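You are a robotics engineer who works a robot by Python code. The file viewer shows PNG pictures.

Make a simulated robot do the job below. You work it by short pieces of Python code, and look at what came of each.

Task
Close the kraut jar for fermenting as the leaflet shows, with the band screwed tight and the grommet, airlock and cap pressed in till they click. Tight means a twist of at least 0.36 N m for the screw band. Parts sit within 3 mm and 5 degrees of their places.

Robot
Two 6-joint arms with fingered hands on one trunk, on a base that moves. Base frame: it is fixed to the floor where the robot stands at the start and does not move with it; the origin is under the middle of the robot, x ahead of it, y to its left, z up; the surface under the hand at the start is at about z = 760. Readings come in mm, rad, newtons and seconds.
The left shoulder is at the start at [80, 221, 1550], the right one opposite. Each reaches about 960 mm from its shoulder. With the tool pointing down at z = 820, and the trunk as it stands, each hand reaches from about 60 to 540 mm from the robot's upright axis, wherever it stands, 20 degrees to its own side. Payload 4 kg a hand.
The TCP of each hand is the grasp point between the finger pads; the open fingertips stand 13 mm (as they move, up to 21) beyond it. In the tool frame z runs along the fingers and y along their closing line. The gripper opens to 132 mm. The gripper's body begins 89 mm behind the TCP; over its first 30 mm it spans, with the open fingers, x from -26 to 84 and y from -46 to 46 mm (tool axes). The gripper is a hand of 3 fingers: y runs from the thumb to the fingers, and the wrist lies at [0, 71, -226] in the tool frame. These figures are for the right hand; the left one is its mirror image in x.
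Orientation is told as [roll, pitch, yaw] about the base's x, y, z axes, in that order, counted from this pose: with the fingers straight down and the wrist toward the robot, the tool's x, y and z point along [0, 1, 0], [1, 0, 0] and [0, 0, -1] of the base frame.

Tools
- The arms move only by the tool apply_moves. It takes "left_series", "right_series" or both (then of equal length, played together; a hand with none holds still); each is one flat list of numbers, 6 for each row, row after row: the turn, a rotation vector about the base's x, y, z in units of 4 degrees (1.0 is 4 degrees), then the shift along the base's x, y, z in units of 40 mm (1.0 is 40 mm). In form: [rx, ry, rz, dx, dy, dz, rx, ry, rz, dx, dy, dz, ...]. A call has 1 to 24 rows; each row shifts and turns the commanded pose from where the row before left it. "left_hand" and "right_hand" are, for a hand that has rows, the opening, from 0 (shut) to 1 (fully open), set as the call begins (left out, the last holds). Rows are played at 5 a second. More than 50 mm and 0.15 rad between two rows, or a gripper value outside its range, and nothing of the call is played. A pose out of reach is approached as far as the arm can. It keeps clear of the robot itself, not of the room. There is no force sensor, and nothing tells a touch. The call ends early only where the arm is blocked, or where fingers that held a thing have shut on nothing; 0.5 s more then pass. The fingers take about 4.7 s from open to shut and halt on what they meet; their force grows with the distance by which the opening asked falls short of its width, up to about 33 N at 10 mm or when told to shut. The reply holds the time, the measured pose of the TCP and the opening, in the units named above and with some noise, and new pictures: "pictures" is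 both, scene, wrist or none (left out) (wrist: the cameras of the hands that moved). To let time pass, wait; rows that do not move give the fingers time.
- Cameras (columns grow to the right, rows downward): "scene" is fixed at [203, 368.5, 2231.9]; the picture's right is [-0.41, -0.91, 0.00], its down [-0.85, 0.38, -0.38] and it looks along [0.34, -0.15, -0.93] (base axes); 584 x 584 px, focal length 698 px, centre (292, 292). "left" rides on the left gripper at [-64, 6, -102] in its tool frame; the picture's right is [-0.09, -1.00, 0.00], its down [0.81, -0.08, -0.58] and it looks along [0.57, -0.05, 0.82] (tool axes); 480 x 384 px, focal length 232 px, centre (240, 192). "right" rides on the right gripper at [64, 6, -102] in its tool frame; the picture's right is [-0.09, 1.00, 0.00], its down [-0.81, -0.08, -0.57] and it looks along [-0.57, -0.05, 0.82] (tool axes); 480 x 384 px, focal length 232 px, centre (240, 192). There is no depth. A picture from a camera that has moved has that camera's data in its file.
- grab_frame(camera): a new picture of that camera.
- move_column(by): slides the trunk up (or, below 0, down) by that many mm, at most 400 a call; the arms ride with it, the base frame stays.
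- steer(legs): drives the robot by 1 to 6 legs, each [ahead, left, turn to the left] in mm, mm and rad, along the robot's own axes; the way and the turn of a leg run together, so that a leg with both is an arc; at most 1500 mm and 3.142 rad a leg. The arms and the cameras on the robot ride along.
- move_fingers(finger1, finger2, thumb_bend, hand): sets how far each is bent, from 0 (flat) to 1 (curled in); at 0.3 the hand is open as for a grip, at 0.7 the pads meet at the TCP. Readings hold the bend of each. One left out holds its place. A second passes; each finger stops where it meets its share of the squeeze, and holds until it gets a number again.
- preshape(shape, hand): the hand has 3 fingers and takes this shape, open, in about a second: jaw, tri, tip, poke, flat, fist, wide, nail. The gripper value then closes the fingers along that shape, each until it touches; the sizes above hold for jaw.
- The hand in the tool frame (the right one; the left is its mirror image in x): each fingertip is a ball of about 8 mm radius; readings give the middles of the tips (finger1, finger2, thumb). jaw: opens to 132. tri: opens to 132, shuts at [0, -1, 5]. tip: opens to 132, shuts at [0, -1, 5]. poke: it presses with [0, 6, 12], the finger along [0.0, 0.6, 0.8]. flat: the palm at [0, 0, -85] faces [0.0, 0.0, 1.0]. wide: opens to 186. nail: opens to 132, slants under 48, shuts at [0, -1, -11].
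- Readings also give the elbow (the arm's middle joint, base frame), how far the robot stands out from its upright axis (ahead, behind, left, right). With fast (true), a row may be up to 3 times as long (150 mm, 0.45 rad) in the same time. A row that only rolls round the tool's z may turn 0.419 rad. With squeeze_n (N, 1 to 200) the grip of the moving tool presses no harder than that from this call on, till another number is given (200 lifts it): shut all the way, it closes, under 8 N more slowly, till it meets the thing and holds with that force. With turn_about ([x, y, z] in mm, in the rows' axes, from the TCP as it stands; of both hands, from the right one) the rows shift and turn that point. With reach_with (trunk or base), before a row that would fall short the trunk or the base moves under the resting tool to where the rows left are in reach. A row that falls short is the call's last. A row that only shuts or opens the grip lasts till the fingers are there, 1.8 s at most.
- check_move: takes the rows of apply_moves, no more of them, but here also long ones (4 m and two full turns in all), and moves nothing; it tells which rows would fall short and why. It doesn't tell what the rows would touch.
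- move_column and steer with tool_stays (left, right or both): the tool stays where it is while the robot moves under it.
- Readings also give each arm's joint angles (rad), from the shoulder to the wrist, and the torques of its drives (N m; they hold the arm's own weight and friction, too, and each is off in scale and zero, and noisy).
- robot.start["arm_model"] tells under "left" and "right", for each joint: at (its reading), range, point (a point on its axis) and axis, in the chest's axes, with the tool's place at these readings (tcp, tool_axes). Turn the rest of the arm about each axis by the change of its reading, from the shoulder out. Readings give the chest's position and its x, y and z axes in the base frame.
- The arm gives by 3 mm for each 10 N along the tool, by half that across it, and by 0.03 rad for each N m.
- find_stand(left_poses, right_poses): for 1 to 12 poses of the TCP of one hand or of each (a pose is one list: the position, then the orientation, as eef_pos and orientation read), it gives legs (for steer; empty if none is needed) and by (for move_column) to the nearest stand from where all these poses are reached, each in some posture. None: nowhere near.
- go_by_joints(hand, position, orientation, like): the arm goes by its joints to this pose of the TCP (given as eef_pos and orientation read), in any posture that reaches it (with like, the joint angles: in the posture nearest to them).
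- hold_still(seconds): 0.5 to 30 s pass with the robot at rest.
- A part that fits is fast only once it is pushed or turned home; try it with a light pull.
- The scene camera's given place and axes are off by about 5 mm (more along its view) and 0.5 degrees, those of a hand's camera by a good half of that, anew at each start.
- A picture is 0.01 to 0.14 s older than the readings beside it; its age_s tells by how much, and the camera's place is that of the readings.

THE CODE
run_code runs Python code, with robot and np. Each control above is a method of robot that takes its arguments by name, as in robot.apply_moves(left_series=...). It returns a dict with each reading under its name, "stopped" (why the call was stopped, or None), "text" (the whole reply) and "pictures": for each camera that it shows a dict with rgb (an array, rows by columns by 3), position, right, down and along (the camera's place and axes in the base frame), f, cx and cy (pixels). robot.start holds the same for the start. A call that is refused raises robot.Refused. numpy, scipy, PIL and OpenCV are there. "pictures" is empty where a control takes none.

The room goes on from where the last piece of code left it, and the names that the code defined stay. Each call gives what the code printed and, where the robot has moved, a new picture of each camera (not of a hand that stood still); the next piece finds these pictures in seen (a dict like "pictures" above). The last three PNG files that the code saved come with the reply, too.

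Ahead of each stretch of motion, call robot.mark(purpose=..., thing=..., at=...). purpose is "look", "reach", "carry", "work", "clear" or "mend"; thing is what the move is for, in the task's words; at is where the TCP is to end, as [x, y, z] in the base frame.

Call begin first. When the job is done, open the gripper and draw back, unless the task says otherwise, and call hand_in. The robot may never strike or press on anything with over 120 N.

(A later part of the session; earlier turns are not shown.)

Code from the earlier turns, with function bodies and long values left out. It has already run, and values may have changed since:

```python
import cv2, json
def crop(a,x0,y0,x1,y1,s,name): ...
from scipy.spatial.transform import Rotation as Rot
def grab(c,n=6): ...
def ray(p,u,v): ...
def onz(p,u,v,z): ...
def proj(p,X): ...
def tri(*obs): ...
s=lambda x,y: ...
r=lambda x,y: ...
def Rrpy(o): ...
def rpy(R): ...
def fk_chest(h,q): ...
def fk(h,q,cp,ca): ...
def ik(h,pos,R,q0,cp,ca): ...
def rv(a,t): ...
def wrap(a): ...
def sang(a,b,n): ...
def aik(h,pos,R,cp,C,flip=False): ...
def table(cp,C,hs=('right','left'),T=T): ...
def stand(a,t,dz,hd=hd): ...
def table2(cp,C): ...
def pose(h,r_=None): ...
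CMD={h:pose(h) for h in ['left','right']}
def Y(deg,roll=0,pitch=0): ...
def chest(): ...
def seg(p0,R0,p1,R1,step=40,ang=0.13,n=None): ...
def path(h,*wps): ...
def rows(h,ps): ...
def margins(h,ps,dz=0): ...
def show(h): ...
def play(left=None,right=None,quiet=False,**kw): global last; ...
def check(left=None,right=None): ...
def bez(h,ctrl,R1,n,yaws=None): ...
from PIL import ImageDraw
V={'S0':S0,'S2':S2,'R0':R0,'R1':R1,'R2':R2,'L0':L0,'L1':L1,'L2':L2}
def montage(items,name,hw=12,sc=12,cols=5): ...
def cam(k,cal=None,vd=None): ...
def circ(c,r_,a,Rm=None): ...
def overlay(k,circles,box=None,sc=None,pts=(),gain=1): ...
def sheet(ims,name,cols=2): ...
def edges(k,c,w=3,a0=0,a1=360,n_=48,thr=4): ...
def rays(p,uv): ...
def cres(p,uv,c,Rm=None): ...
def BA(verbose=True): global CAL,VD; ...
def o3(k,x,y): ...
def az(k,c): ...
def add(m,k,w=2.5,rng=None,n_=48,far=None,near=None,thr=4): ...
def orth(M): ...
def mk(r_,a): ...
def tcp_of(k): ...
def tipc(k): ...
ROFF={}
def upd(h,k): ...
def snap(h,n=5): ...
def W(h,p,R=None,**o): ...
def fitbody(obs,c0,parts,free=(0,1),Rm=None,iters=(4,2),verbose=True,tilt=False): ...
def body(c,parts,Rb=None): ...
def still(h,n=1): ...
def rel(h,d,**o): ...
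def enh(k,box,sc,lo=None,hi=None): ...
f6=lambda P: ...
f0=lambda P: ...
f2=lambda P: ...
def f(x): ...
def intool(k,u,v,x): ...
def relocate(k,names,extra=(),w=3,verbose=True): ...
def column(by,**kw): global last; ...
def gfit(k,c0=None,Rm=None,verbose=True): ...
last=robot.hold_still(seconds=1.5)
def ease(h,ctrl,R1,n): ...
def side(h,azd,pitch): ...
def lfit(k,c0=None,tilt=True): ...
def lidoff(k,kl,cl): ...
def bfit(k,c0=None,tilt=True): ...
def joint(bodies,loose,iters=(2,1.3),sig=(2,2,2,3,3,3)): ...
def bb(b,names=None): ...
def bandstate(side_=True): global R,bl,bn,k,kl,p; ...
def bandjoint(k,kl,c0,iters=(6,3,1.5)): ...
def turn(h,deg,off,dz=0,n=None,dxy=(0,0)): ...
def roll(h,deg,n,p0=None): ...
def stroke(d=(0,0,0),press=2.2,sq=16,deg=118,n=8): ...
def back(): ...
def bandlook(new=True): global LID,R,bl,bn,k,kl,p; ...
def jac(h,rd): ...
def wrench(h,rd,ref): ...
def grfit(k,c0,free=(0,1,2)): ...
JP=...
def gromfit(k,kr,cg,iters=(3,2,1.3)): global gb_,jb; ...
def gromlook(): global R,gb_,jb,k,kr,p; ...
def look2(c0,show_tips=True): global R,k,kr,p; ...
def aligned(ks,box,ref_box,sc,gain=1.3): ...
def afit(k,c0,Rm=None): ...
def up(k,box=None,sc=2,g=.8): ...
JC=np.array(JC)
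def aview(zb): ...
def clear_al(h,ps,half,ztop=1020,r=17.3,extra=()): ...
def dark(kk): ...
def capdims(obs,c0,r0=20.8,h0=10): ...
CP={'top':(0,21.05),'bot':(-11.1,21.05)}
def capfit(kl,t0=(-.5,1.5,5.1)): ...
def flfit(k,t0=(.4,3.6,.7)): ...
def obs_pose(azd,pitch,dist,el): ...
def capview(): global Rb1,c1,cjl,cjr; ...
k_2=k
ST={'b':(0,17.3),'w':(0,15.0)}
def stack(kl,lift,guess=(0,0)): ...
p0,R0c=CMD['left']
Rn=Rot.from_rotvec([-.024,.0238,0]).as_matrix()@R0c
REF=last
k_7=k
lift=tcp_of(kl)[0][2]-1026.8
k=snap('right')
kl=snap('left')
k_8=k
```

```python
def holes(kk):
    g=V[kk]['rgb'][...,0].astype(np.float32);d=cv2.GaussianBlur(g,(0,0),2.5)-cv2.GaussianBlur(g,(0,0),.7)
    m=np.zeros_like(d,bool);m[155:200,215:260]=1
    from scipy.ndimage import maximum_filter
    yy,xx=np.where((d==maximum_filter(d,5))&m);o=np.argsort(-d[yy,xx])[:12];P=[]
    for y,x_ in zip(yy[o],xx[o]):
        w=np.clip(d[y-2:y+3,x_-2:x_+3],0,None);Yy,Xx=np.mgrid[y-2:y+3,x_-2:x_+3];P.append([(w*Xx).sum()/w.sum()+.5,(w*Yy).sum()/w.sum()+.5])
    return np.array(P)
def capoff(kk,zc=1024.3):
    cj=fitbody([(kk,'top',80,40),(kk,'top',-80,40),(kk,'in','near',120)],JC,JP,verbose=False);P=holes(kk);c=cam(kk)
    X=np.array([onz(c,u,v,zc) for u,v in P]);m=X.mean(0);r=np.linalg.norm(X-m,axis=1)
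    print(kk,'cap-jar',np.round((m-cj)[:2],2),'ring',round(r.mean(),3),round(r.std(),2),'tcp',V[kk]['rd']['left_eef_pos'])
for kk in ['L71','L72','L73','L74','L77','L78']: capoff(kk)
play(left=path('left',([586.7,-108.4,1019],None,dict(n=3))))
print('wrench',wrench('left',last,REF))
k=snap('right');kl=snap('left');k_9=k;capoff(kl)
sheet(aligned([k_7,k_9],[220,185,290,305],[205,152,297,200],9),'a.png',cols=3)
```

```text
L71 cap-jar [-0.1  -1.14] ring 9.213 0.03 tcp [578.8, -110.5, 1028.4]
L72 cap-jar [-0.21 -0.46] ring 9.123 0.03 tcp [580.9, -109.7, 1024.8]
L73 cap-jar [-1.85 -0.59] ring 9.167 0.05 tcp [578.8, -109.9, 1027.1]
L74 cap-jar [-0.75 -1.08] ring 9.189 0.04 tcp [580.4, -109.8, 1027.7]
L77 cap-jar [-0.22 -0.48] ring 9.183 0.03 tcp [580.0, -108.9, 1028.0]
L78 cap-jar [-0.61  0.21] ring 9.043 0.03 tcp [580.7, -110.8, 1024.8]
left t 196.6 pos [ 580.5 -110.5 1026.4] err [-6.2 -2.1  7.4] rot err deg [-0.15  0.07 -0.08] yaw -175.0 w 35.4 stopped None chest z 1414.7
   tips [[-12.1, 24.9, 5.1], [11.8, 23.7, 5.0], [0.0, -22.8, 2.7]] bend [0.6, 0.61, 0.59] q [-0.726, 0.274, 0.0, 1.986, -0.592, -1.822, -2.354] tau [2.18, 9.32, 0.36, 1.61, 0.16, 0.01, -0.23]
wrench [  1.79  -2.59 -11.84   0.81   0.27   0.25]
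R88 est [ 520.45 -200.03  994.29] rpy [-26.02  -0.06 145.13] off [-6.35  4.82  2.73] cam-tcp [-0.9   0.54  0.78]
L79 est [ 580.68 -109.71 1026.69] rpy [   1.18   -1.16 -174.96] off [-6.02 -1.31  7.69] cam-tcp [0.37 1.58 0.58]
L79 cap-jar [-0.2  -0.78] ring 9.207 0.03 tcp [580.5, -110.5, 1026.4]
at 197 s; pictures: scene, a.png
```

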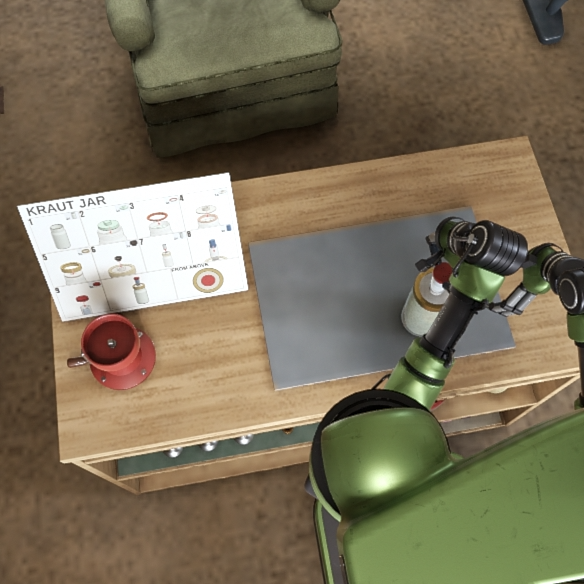

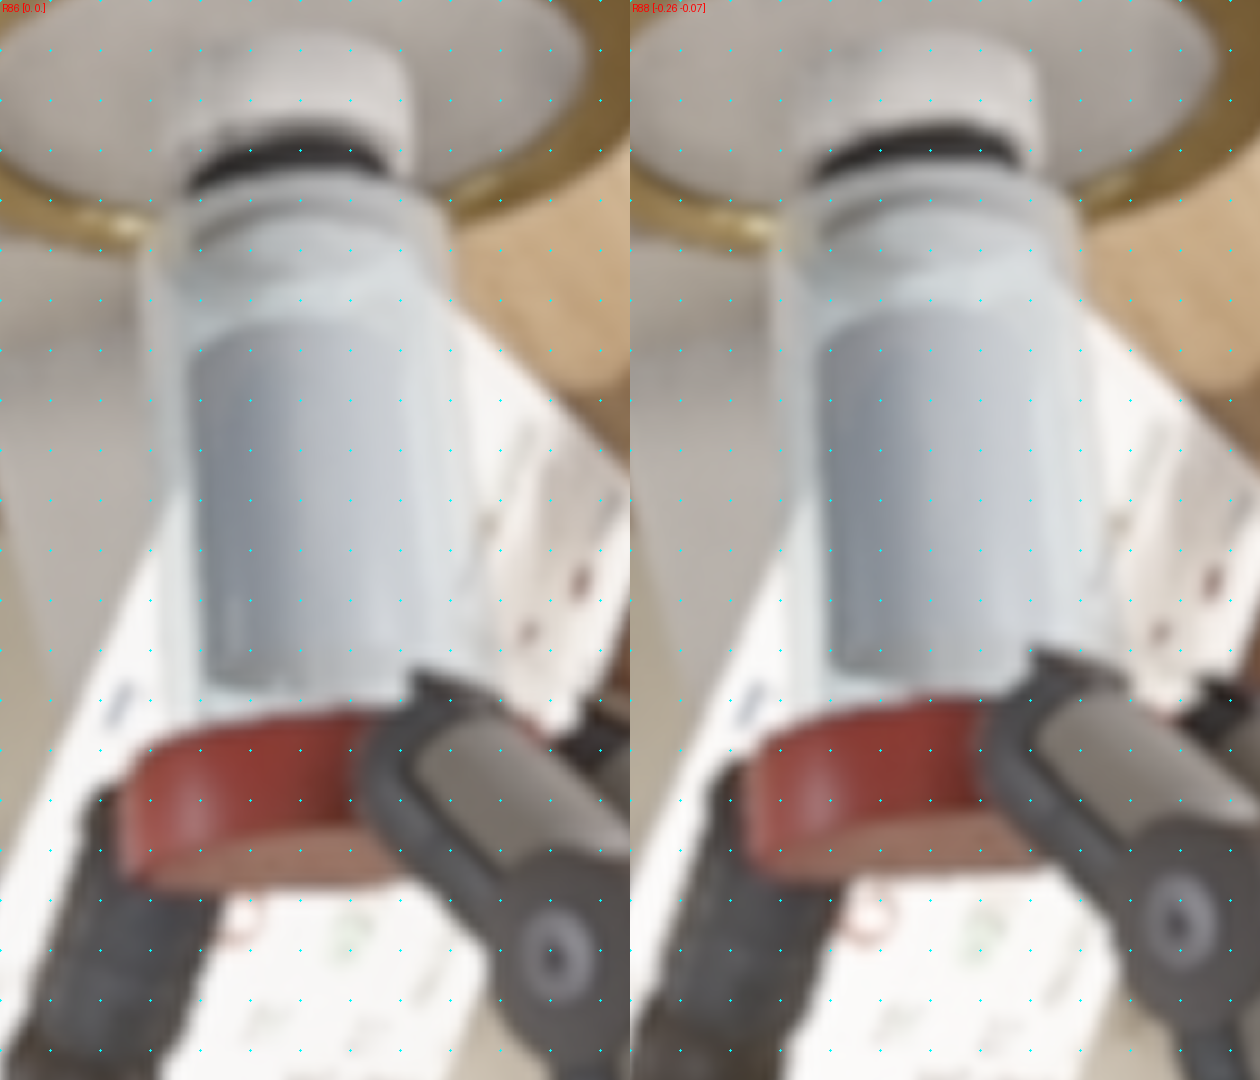

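```python
play(left=path('left',([587.3,-108.0,1024.6],None,dict(n=3))))
print('wrench',wrench('left',last,REF))
k=snap('right');kl=snap('left');k_10=k;capoff(kl)
sheet(aligned([k_9,k_10],[220,185,290,305],[205,152,297,200],9),'a.png',cols=3)
```

```text
left t 197.6 pos [ 580.4 -107.8 1027.3] err [-6.9  0.2  2.7] rot err deg [ 0.14 -0.01  0.08] yaw -174.8 w 35.6 stopped None chest z 1415.6
   tips [[-12.1, 24.9, 5.1], [11.8, 23.7, 5.0], [0.0, -22.8, 2.7]] bend [0.6, 0.61, 0.59] q [-0.726, 0.274, 0.0, 1.995, -0.593, -1.829, -2.361] tau [2.21, 14.44, 0.53, 6.02, -0.27, 0.6, -0.24]
wrench [ 0.38 -0.22  0.22  0.25  0.02  0.03]
R89 est [ 522.3  -200.6   994.67] rpy [-26.06  -0.03 145.09] off [-4.5   4.25  3.11] cam-tcp [ 0.8  -0.99 -0.66]
L80 est [ 580.41 -107.78 1027.38] rpy [   0.9    -1.17 -174.85] off [-6.89  0.22  2.78] cam-tcp [0.03 0.04 0.16]
L80 cap-jar [-0.28  1.72] ring 9.197 0.06 tcp [580.4, -107.8, 1027.3]
at 198 s; pictures: scene, a.png
```

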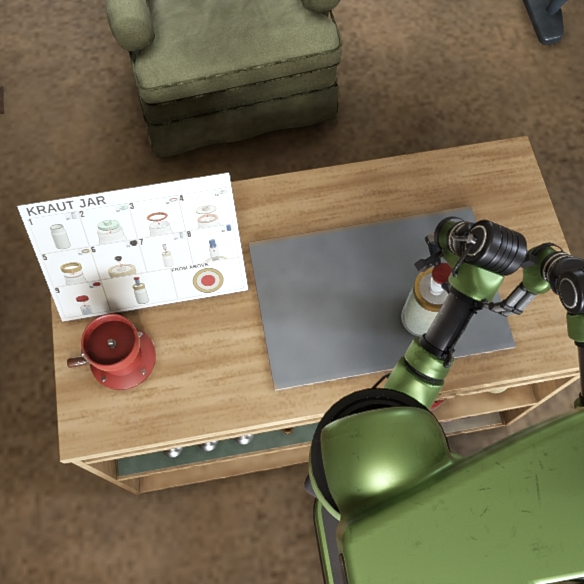

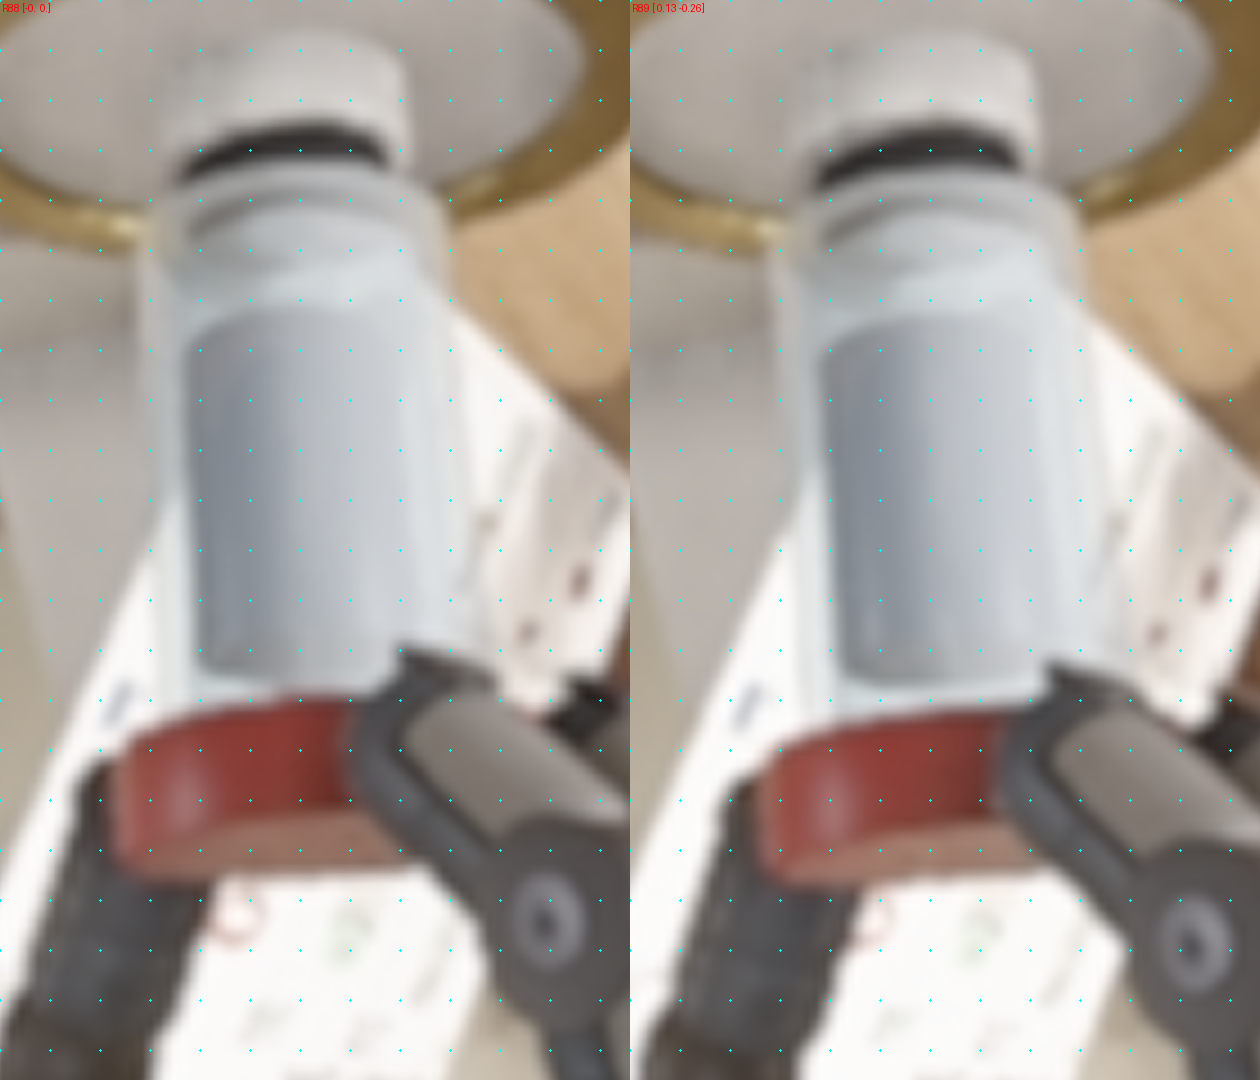

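```python
robot.mark(purpose='mend',thing='grommet',at=[579.7,-109.3,974])
RL=Y(-175)@rv([1,0,0],np.radians(-2.3));print(np.degrees(rpy(RL)))
play(left=rel('left',[0,-1.2,-.8],n=1),quiet=True)
play(left=still('left'),left_hand=0.43)
pg=np.array([579.7,-109.3,974.5])-[-6.7,-.7,2.5]
ps=path('left',(pg,ROFF['left'].T@RL,dict(n=6)));print(margins('left',ps))
play(left=ps)
k=snap('right');kl=snap('left');k_11=k
sheet([up(kl,[140,50,340,290],4),up(k,[190,150,330,310],6)],'a.png')
sheet(aligned([k_9,k_11],[220,185,290,305],[205,152,270,185],9),'b.png',cols=3)
```

```text
[   0.    -2.3 -175. ]
left t 199.3 pos [ 581.2 -109.7 1026.8] err [-6.1 -0.5  3. ] rot err deg [ 0.15 -0.07  0.08] yaw -174.8 w 55.5 stopped None chest z 1415.7
   tips [[-12.0, 35.6, 4.5], [11.3, 35.1, 5.0], [-0.1, -36.8, 4.4]] bend [0.53, 0.53, 0.53] q [-0.728, 0.276, 0.0, 1.988, -0.595, -1.827, -2.36] tau [1.52, 14.15, 0.39, 6.08, -0.24, 0.65, -0.17]
[0.22 0.24 0.26 0.27 0.29 0.31]
left t 201.0 pos [ 581.6 -109.4  975. ] err [-4.8 -0.8  3. ] rot err deg [-0.22 -0.2   0.13] yaw -174.9 w 55.8 stopped None chest z 1415.7
   tips [[-12.0, 35.6, 4.5], [11.3, 35.1, 5.0], [-0.1, -36.8, 4.4]] bend [0.53, 0.53, 0.53] q [-0.723, 0.218, 0.0, 1.901, -0.569, -1.721, -2.286] tau [1.51, 13.41, 0.51, 6.12, -0.2, 0.7, -0.13]
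R90 est [ 522.2  -200.69  994.52] rpy [-26.06  -0.03 145.09] off [-4.6   4.15  2.96] cam-tcp [ 0.81 -0.99 -0.76]
L81 est [ 580.86 -108.99  974.03] rpy [   0.32   -2.15 -174.93] off [-5.54 -0.39  2.03] cam-tcp [-1.48  0.82 -1.93]
at 201 s; pictures: scene, left, a.png, b.png
```

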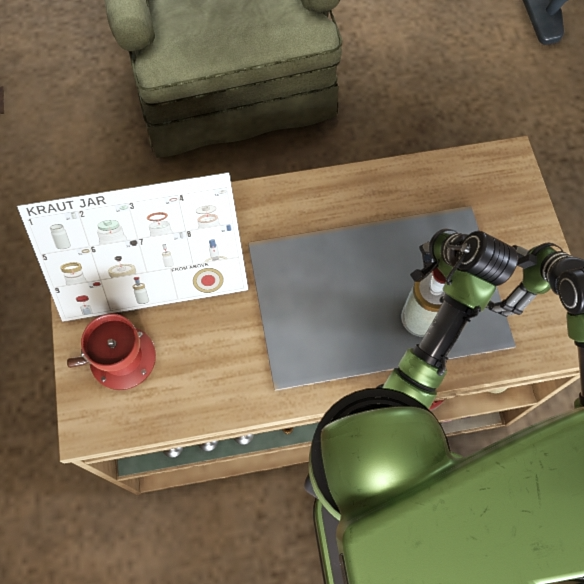

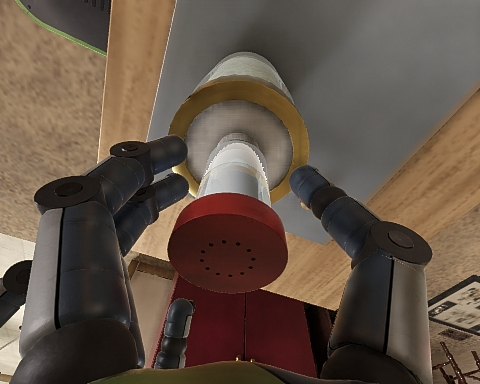

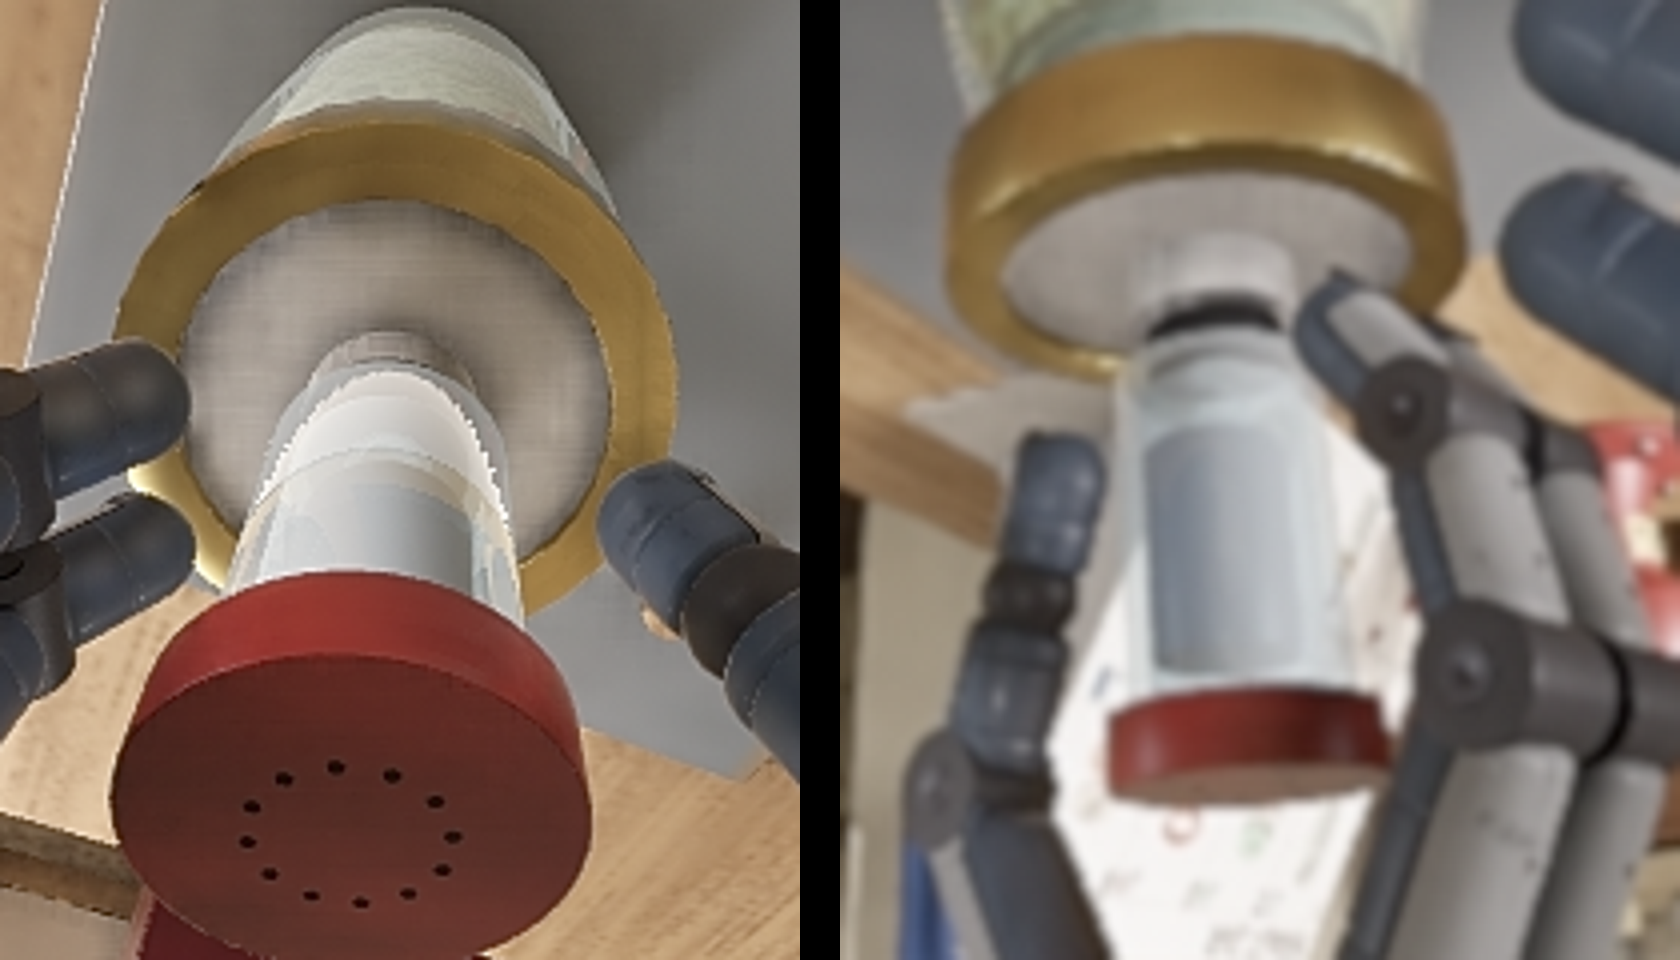

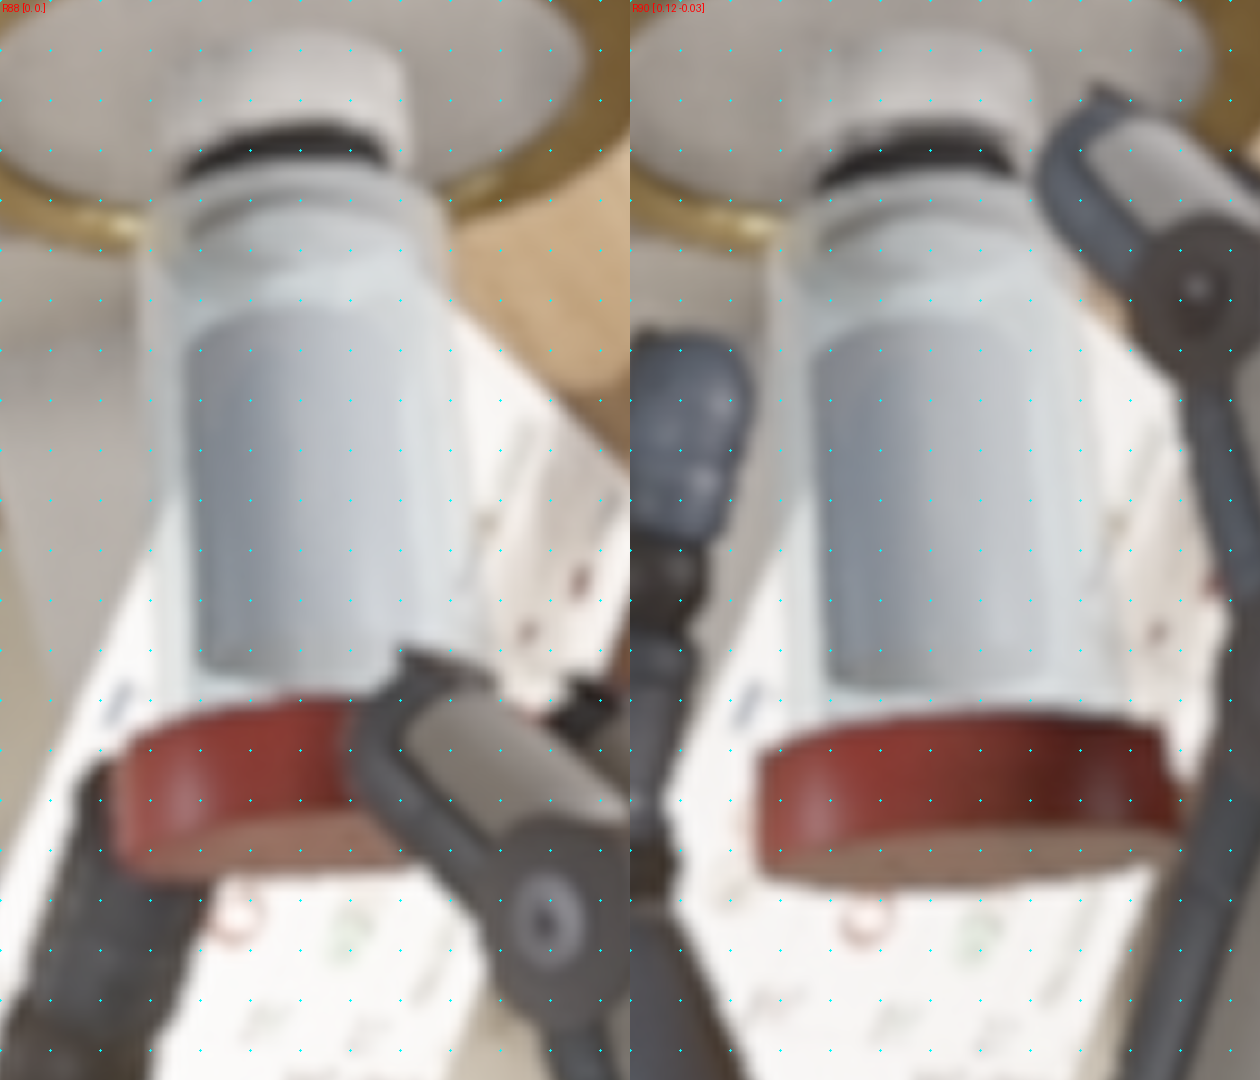

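```python
def grid(kk,kl_,x0):
    p,R=tcp_of(kl_);c=cam(kk);box=[180,170,380,384];sc=4;im=up(kk,box,sc,.7);d=ImageDraw.Draw(im)
    for y in (20,25,30,35,40):
        for z in range(-70,11,10):
            u,v=(proj(c,p+R@[x0,y,z])-box[:2])*sc;d.ellipse([u-2,v-2,u+2,v+2],fill='yellow' if z in(-40,-50) else 'cyan')
            u,v=(proj(c,p+R@[0,-y,z])-box[:2])*sc;d.ellipse([u-2,v-2,u+2,v+2],fill='yellow' if z in(-40,-50) else 'lime')
    return im
sheet([grid(k_9,'L79',12),grid(k_11,'L81',12)],'a.png')
p,R=tcp_of(kl)
c1,Rb1=fitbody([(kl,'top','far',100),(kl,'bot','near',60),(kl,'top','near',70)],[577.7,-109.5,1026],CP,free=(0,1,2),tilt=True,iters=(8,4,2,1.3));print('cap in tool',R.T@(c1-p),(R.T@Rb1[:,2])*57.3)
cj=fitbody([(kl,'top',60,30),(kl,'top',-60,30),(kl,'in','near',90)],JC,JP,free=(0,1,2));print('axis in tool at z=5',R.T@(np.array([cj[0],cj[1],p[2]-5])-p))
overlay(kl,body(c1,CP,Rb1)+body(cj,{n:JP[n] for n in ['in','top','ab']})).save('b.png')
```

```text
fit [ 577.77 -109.01 1023.95] axis [0.32 0.41] [('L81', 'top', 33, 0.01, 0.2), ('L81', 'bot', 20, 0.06, 0.15), ('L81', 'top', 20, -0.09, 0.15)]
cap in tool [  0.48   4.37 -50.75] [ -0.09   1.89 -57.27]
fit [ 577.6  -109.02  938.08] axis [0. 0.] [('L81', 'top', 9, 0.41, 0.54), ('L81', 'top', 10, 0.35, 0.39), ('L81', 'in', 30, -0.18, 0.34)]
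axis in tool at z=5 [0.19 2.35 5.1 ]
at 201 s; pictures: a.png, b.png
```

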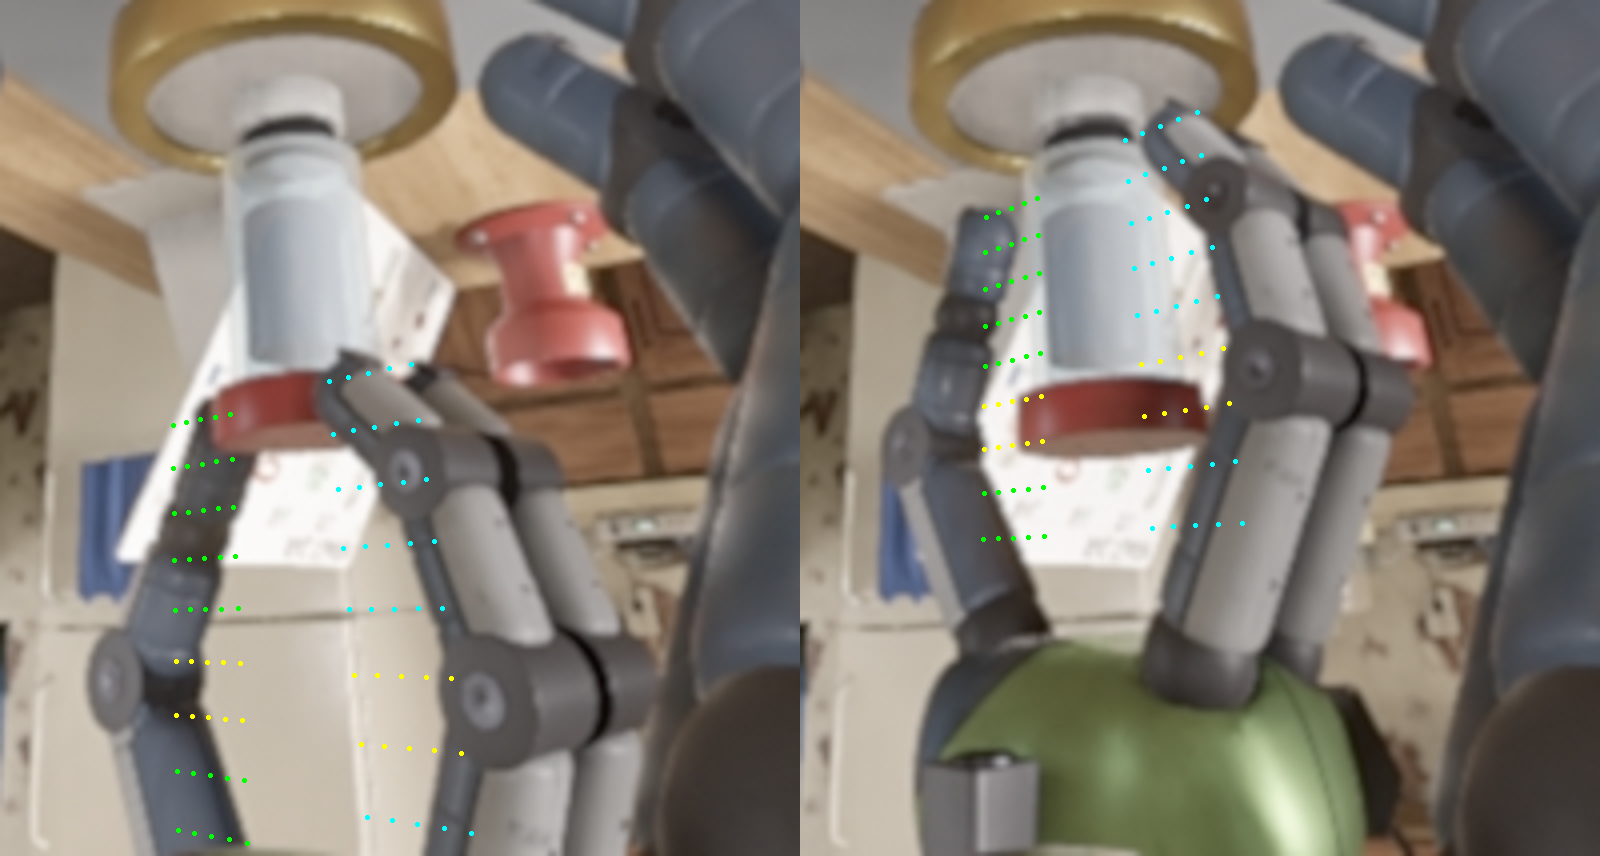

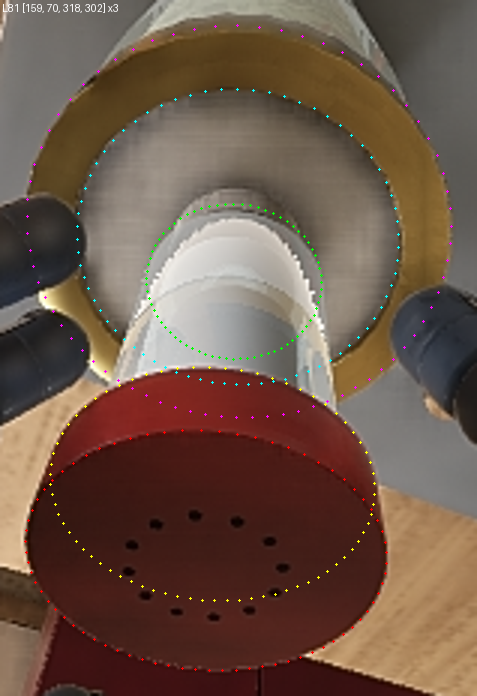

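```python
REF0=last
play(left=rel('left',[-.7,-.7,0],n=1)*6,left_hand=0,squeeze_n=30)
print('wrench',wrench('left',last,REF0))
k=snap('right');kl=snap('left');k_12=k;kl_12=kl
def lowfit(kl,lift):
    p,R=tcp_of(kl)
    cj=fitbody([(kl,'top',50,25),(kl,'top',-50,25),(kl,'in','near',70)],JC-[0,0,1.5],JP,verbose=False,iters=(5,2.5,1.5))
    c1,Rb1=fitbody([(kl,'top','far',100),(kl,'bot','near',60),(kl,'top','near',70)],p+R@[0,4,-50.7],CP,free=(0,1,2),tilt=True,iters=(8,4,2,1.3),verbose=False)
    cb_=fitbody([(kl,'b','near',55)],c1-[0,0,67],ST,iters=(2.5,1.5,1.2))
    print(kl,'cap in tool',R.T@(c1-p),'cap-jar',c1-cj,'tilt',Rb1[:2,2]*57.3,'bottom-jar',cb_-cj)
    return overlay(kl,body(c1,CP,Rb1)+body(cj,{n:JP[n] for n in ['in','top']})+[[*cb_,17.3]],box=[160,70,320,305],sc=4)
lowfit('L81',1.4);lowfit(kl,1.4)
if last['left_width']>20:
    play(left=rel('left',[0,0,7],n=3))
    k=snap('right');kl=snap('left');k_13=k
sheet([lowfit(kl,8.5)]+aligned([k_11,k],[220,185,290,305],[205,152,270,185],8)[1:],'a.png')
```

```text
left t 203.5 pos [ 581.1 -109.2  974.5] err [-4.6  0.1  2.5] rot err deg [-0.22 -0.2   0.13] yaw -174.9 w 27.0 stopped None chest z 1415.7
   tips [[-12.1, 21.0, 5.2], [11.3, 20.3, 5.6], [-0.2, -18.9, 3.5]] bend [0.62, 0.62, 0.62] q [-0.724, 0.218, 0.0, 1.904, -0.571, -1.723, -2.286] tau [1.34, 13.77, 0.5, 6.32, -0.07, 0.38, -0.2]
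wrench [-0.45 -0.22  1.56  0.19  0.31  0.06]
R91 est [ 522.35 -200.79  994.37] rpy [-26.06  -0.09 145.09] off [-4.45  4.05  2.81] cam-tcp [ 0.69 -0.98 -0.66]
L82 est [ 580.48 -109.45  974.65] rpy [   0.33   -2.09 -174.92] off [-5.22 -0.15  2.65] cam-tcp [-1.24 -0.5   0.3 ]
fit [ 577.93 -109.76  956.96] axis [0. 0.] [('L81', 'b', 17, -0.01, 0.07)]
L81 cap in tool [  0.47   4.36 -50.75] cap-jar [ 0.39 -0.36 83.56] tilt [0.34 0.41] bottom-jar [ 0.54 -1.12 16.56]
fit [ 575.81 -110.65  959.65] axis [0. 0.] [('L82', 'b', 12, -0.02, 0.29)]
L82 cap in tool [ -0.11   8.   -51.6 ] cap-jar [-4.32  0.03 86.25] tilt [-2.69  0.68] bottom-jar [-2.28 -0.77 19.25]
left t 204.5 pos [ 578.4 -109.6  978.9] err [-7.3 -0.3 -0.1] rot err deg [-0.22 -0.2   0.13] yaw -174.9 w 27.0 stopped None chest z 1415.7
   tips [[-12.1, 21.0, 5.2], [11.3, 20.3, 5.6], [-0.2, -18.9, 3.5]] bend [0.62, 0.62, 0.62] q [-0.726, 0.225, 0.0, 1.913, -0.572, -1.738, -2.293] tau [2.0, 14.68, 0.48, 6.26, -0.19, 0.52, -0.21]
R92 est [ 522.01 -200.8   994.53] rpy [-26.07  -0.02 145.09] off [-4.79  4.05  2.97] cam-tcp [ 0.82 -0.99 -0.75]
L83 est [ 578.81 -109.23  980.06] rpy [   0.29   -2.07 -174.93] off [-6.89  0.07  1.06] cam-tcp [0.82 0.73 2.32]
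fit [ 572.37 -110.31  966.1 ] axis [0. 0.] [('L83', 'b', 14, -0.03, 0.32)]
L83 cap in tool [ -0.03   8.01 -51.62] cap-jar [-5.47 -0.9  92.7 ] tilt [-2.84  0.4 ] bottom-jar [-6.18 -2.05 25.7 ]
at 204 s; pictures: scene, left, a.png
```

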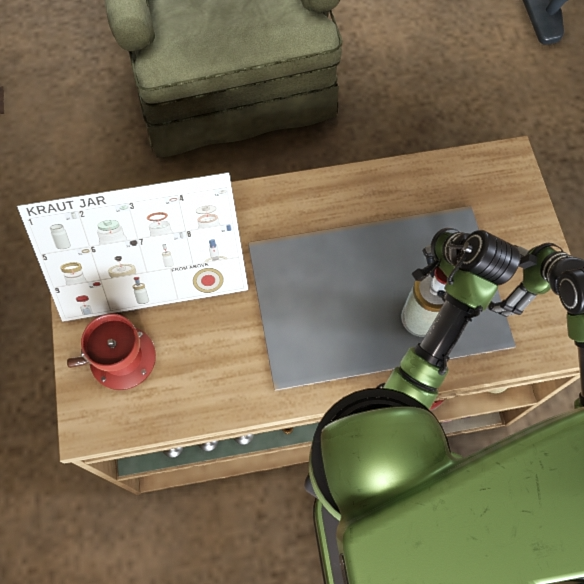

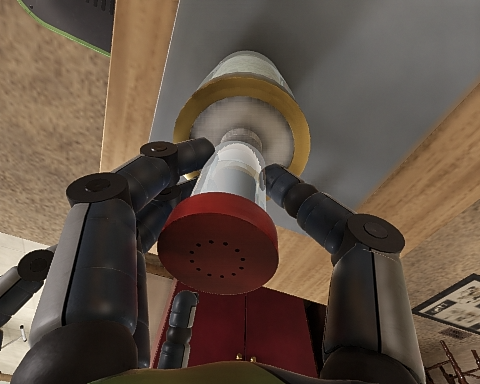

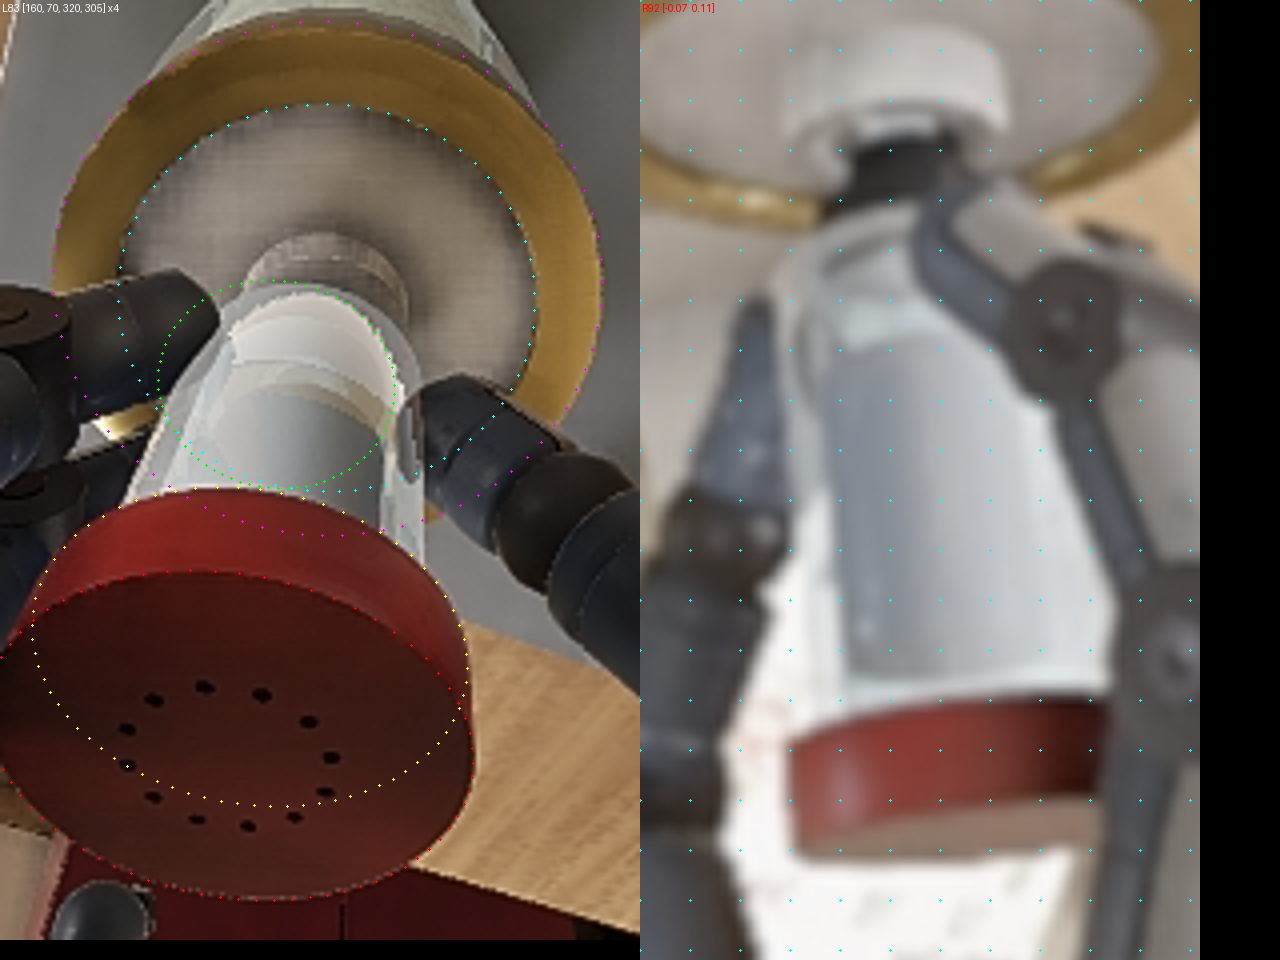

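```python
p0,R0c=CMD['left']
Rn=Rot.from_rotvec([0,np.radians(3.3),0]).as_matrix()@R0c
play(left=path('left',(p0+[1.8,.4,0],Rn,dict(n=2))))
k=snap('right');kl=snap('left');k_14=k
sheet([lowfit(kl,8.5)]+aligned([k_11,k],[220,185,290,305],[205,152,270,185],8),'a.png',cols=3)
```

```text
left t 205.3 pos [ 582.1 -109.   980.7] err [-5.4 -0.1  1.7] rot err deg [-0.31  0.11  0.01] yaw -175.0 w 27.1 stopped None chest z 1415.7
   tips [[-12.1, 21.0, 5.2], [11.3, 20.3, 5.6], [-0.2, -18.9, 3.5]] bend [0.62, 0.62, 0.62] q [-0.696, 0.25, 0.0, 1.888, -0.517, -1.768, -2.311] tau [2.01, 14.1, 0.39, 5.95, -0.14, 0.65, -0.17]
R93 est [ 522.35 -200.79  994.37] rpy [-26.06  -0.03 145.09] off [-4.45  4.05  2.81] cam-tcp [ 0.7  -0.98 -0.65]
L84 est [ 581.74 -109.58  981.05] rpy [   0.1    -5.59 -174.99] off [-5.76 -0.68  2.05] cam-tcp [-0.72 -1.15  0.7 ]
fit [ 577.77 -111.22  966.55] axis [0. 0.] [('L84', 'b', 18, -0.02, 0.1)]
L84 cap in tool [ -0.24   7.66 -51.65] cap-jar [ 0.07 -0.25 93.15] tilt [0.72 0.86] bottom-jar [-0.87 -1.42 26.15]
at 205 s; pictures: scene, left, a.png
```

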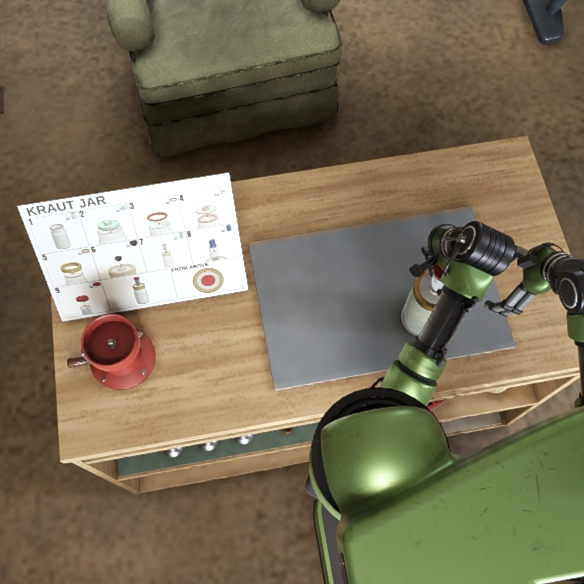

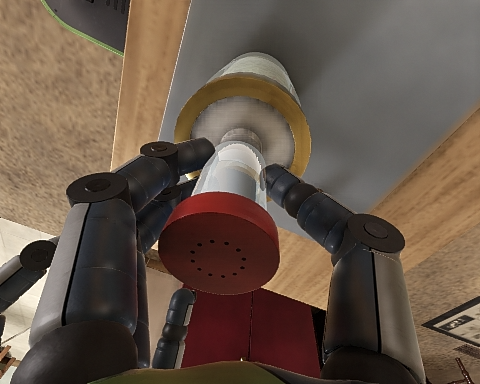

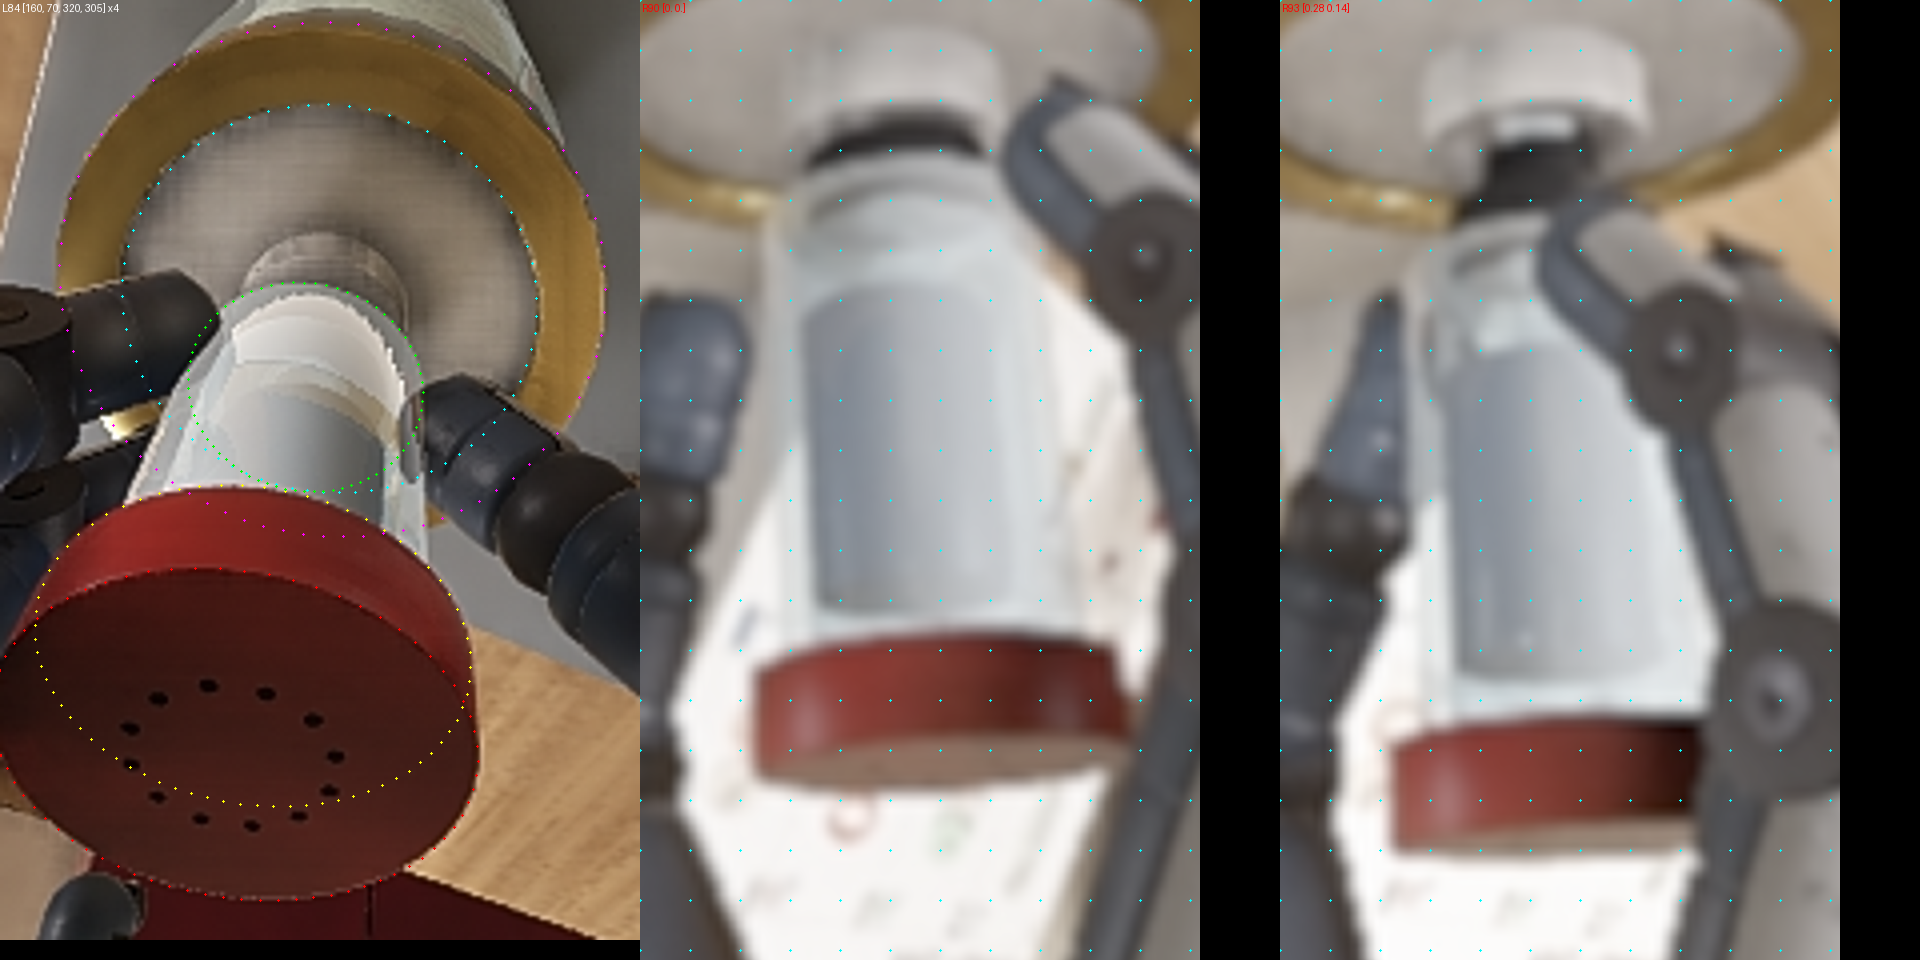

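```python
REF=last
play(left=rel('left',[.5,.4,-8],n=3))
print('wrench',wrench('left',last,REF))
k=snap('right');kl=snap('left');k_15=k
sheet([lowfit(kl,1.4)]+aligned([k_11,k],[220,185,290,305],[205,152,270,185],8),'a.png',cols=3)
```

```text
left t 206.3 pos [ 581.9 -110.   974.1] err [-6.1 -1.5  3.1] rot err deg [-0.31  0.11  0.01] yaw -175.0 w 27.1 stopped None chest z 1415.7
   tips [[-12.1, 21.0, 5.2], [11.3, 20.3, 5.6], [-0.2, -18.9, 3.5]] bend [0.62, 0.62, 0.62] q [-0.693, 0.243, 0.0, 1.874, -0.513, -1.749, -2.302] tau [2.17, 14.67, 0.38, 5.93, -0.24, 0.92, -0.07]
wrench [ 1.31 -1.17 -0.15  0.12  0.04  0.06]
R94 est [ 522.16 -200.79  994.47] rpy [-26.06  -0.03 145.09] off [-4.64  4.05  2.91] cam-tcp [ 0.71 -0.99 -0.65]
L85 est [ 581.83 -110.49  973.81] rpy [   0.11   -5.62 -175.  ] off [-6.17 -1.99  2.81] cam-tcp [-0.14 -0.99 -0.58]
fit [ 578.12 -112.06  958.69] axis [0. 0.] [('L85', 'b', 16, -0.03, 0.08)]
L85 cap in tool [  0.11   7.65 -51.67] cap-jar [ 1.36 -0.26 85.29] tilt [1.   0.32] bottom-jar [ 0.31 -1.09 18.29]
at 206 s; pictures: scene, left, a.png
```

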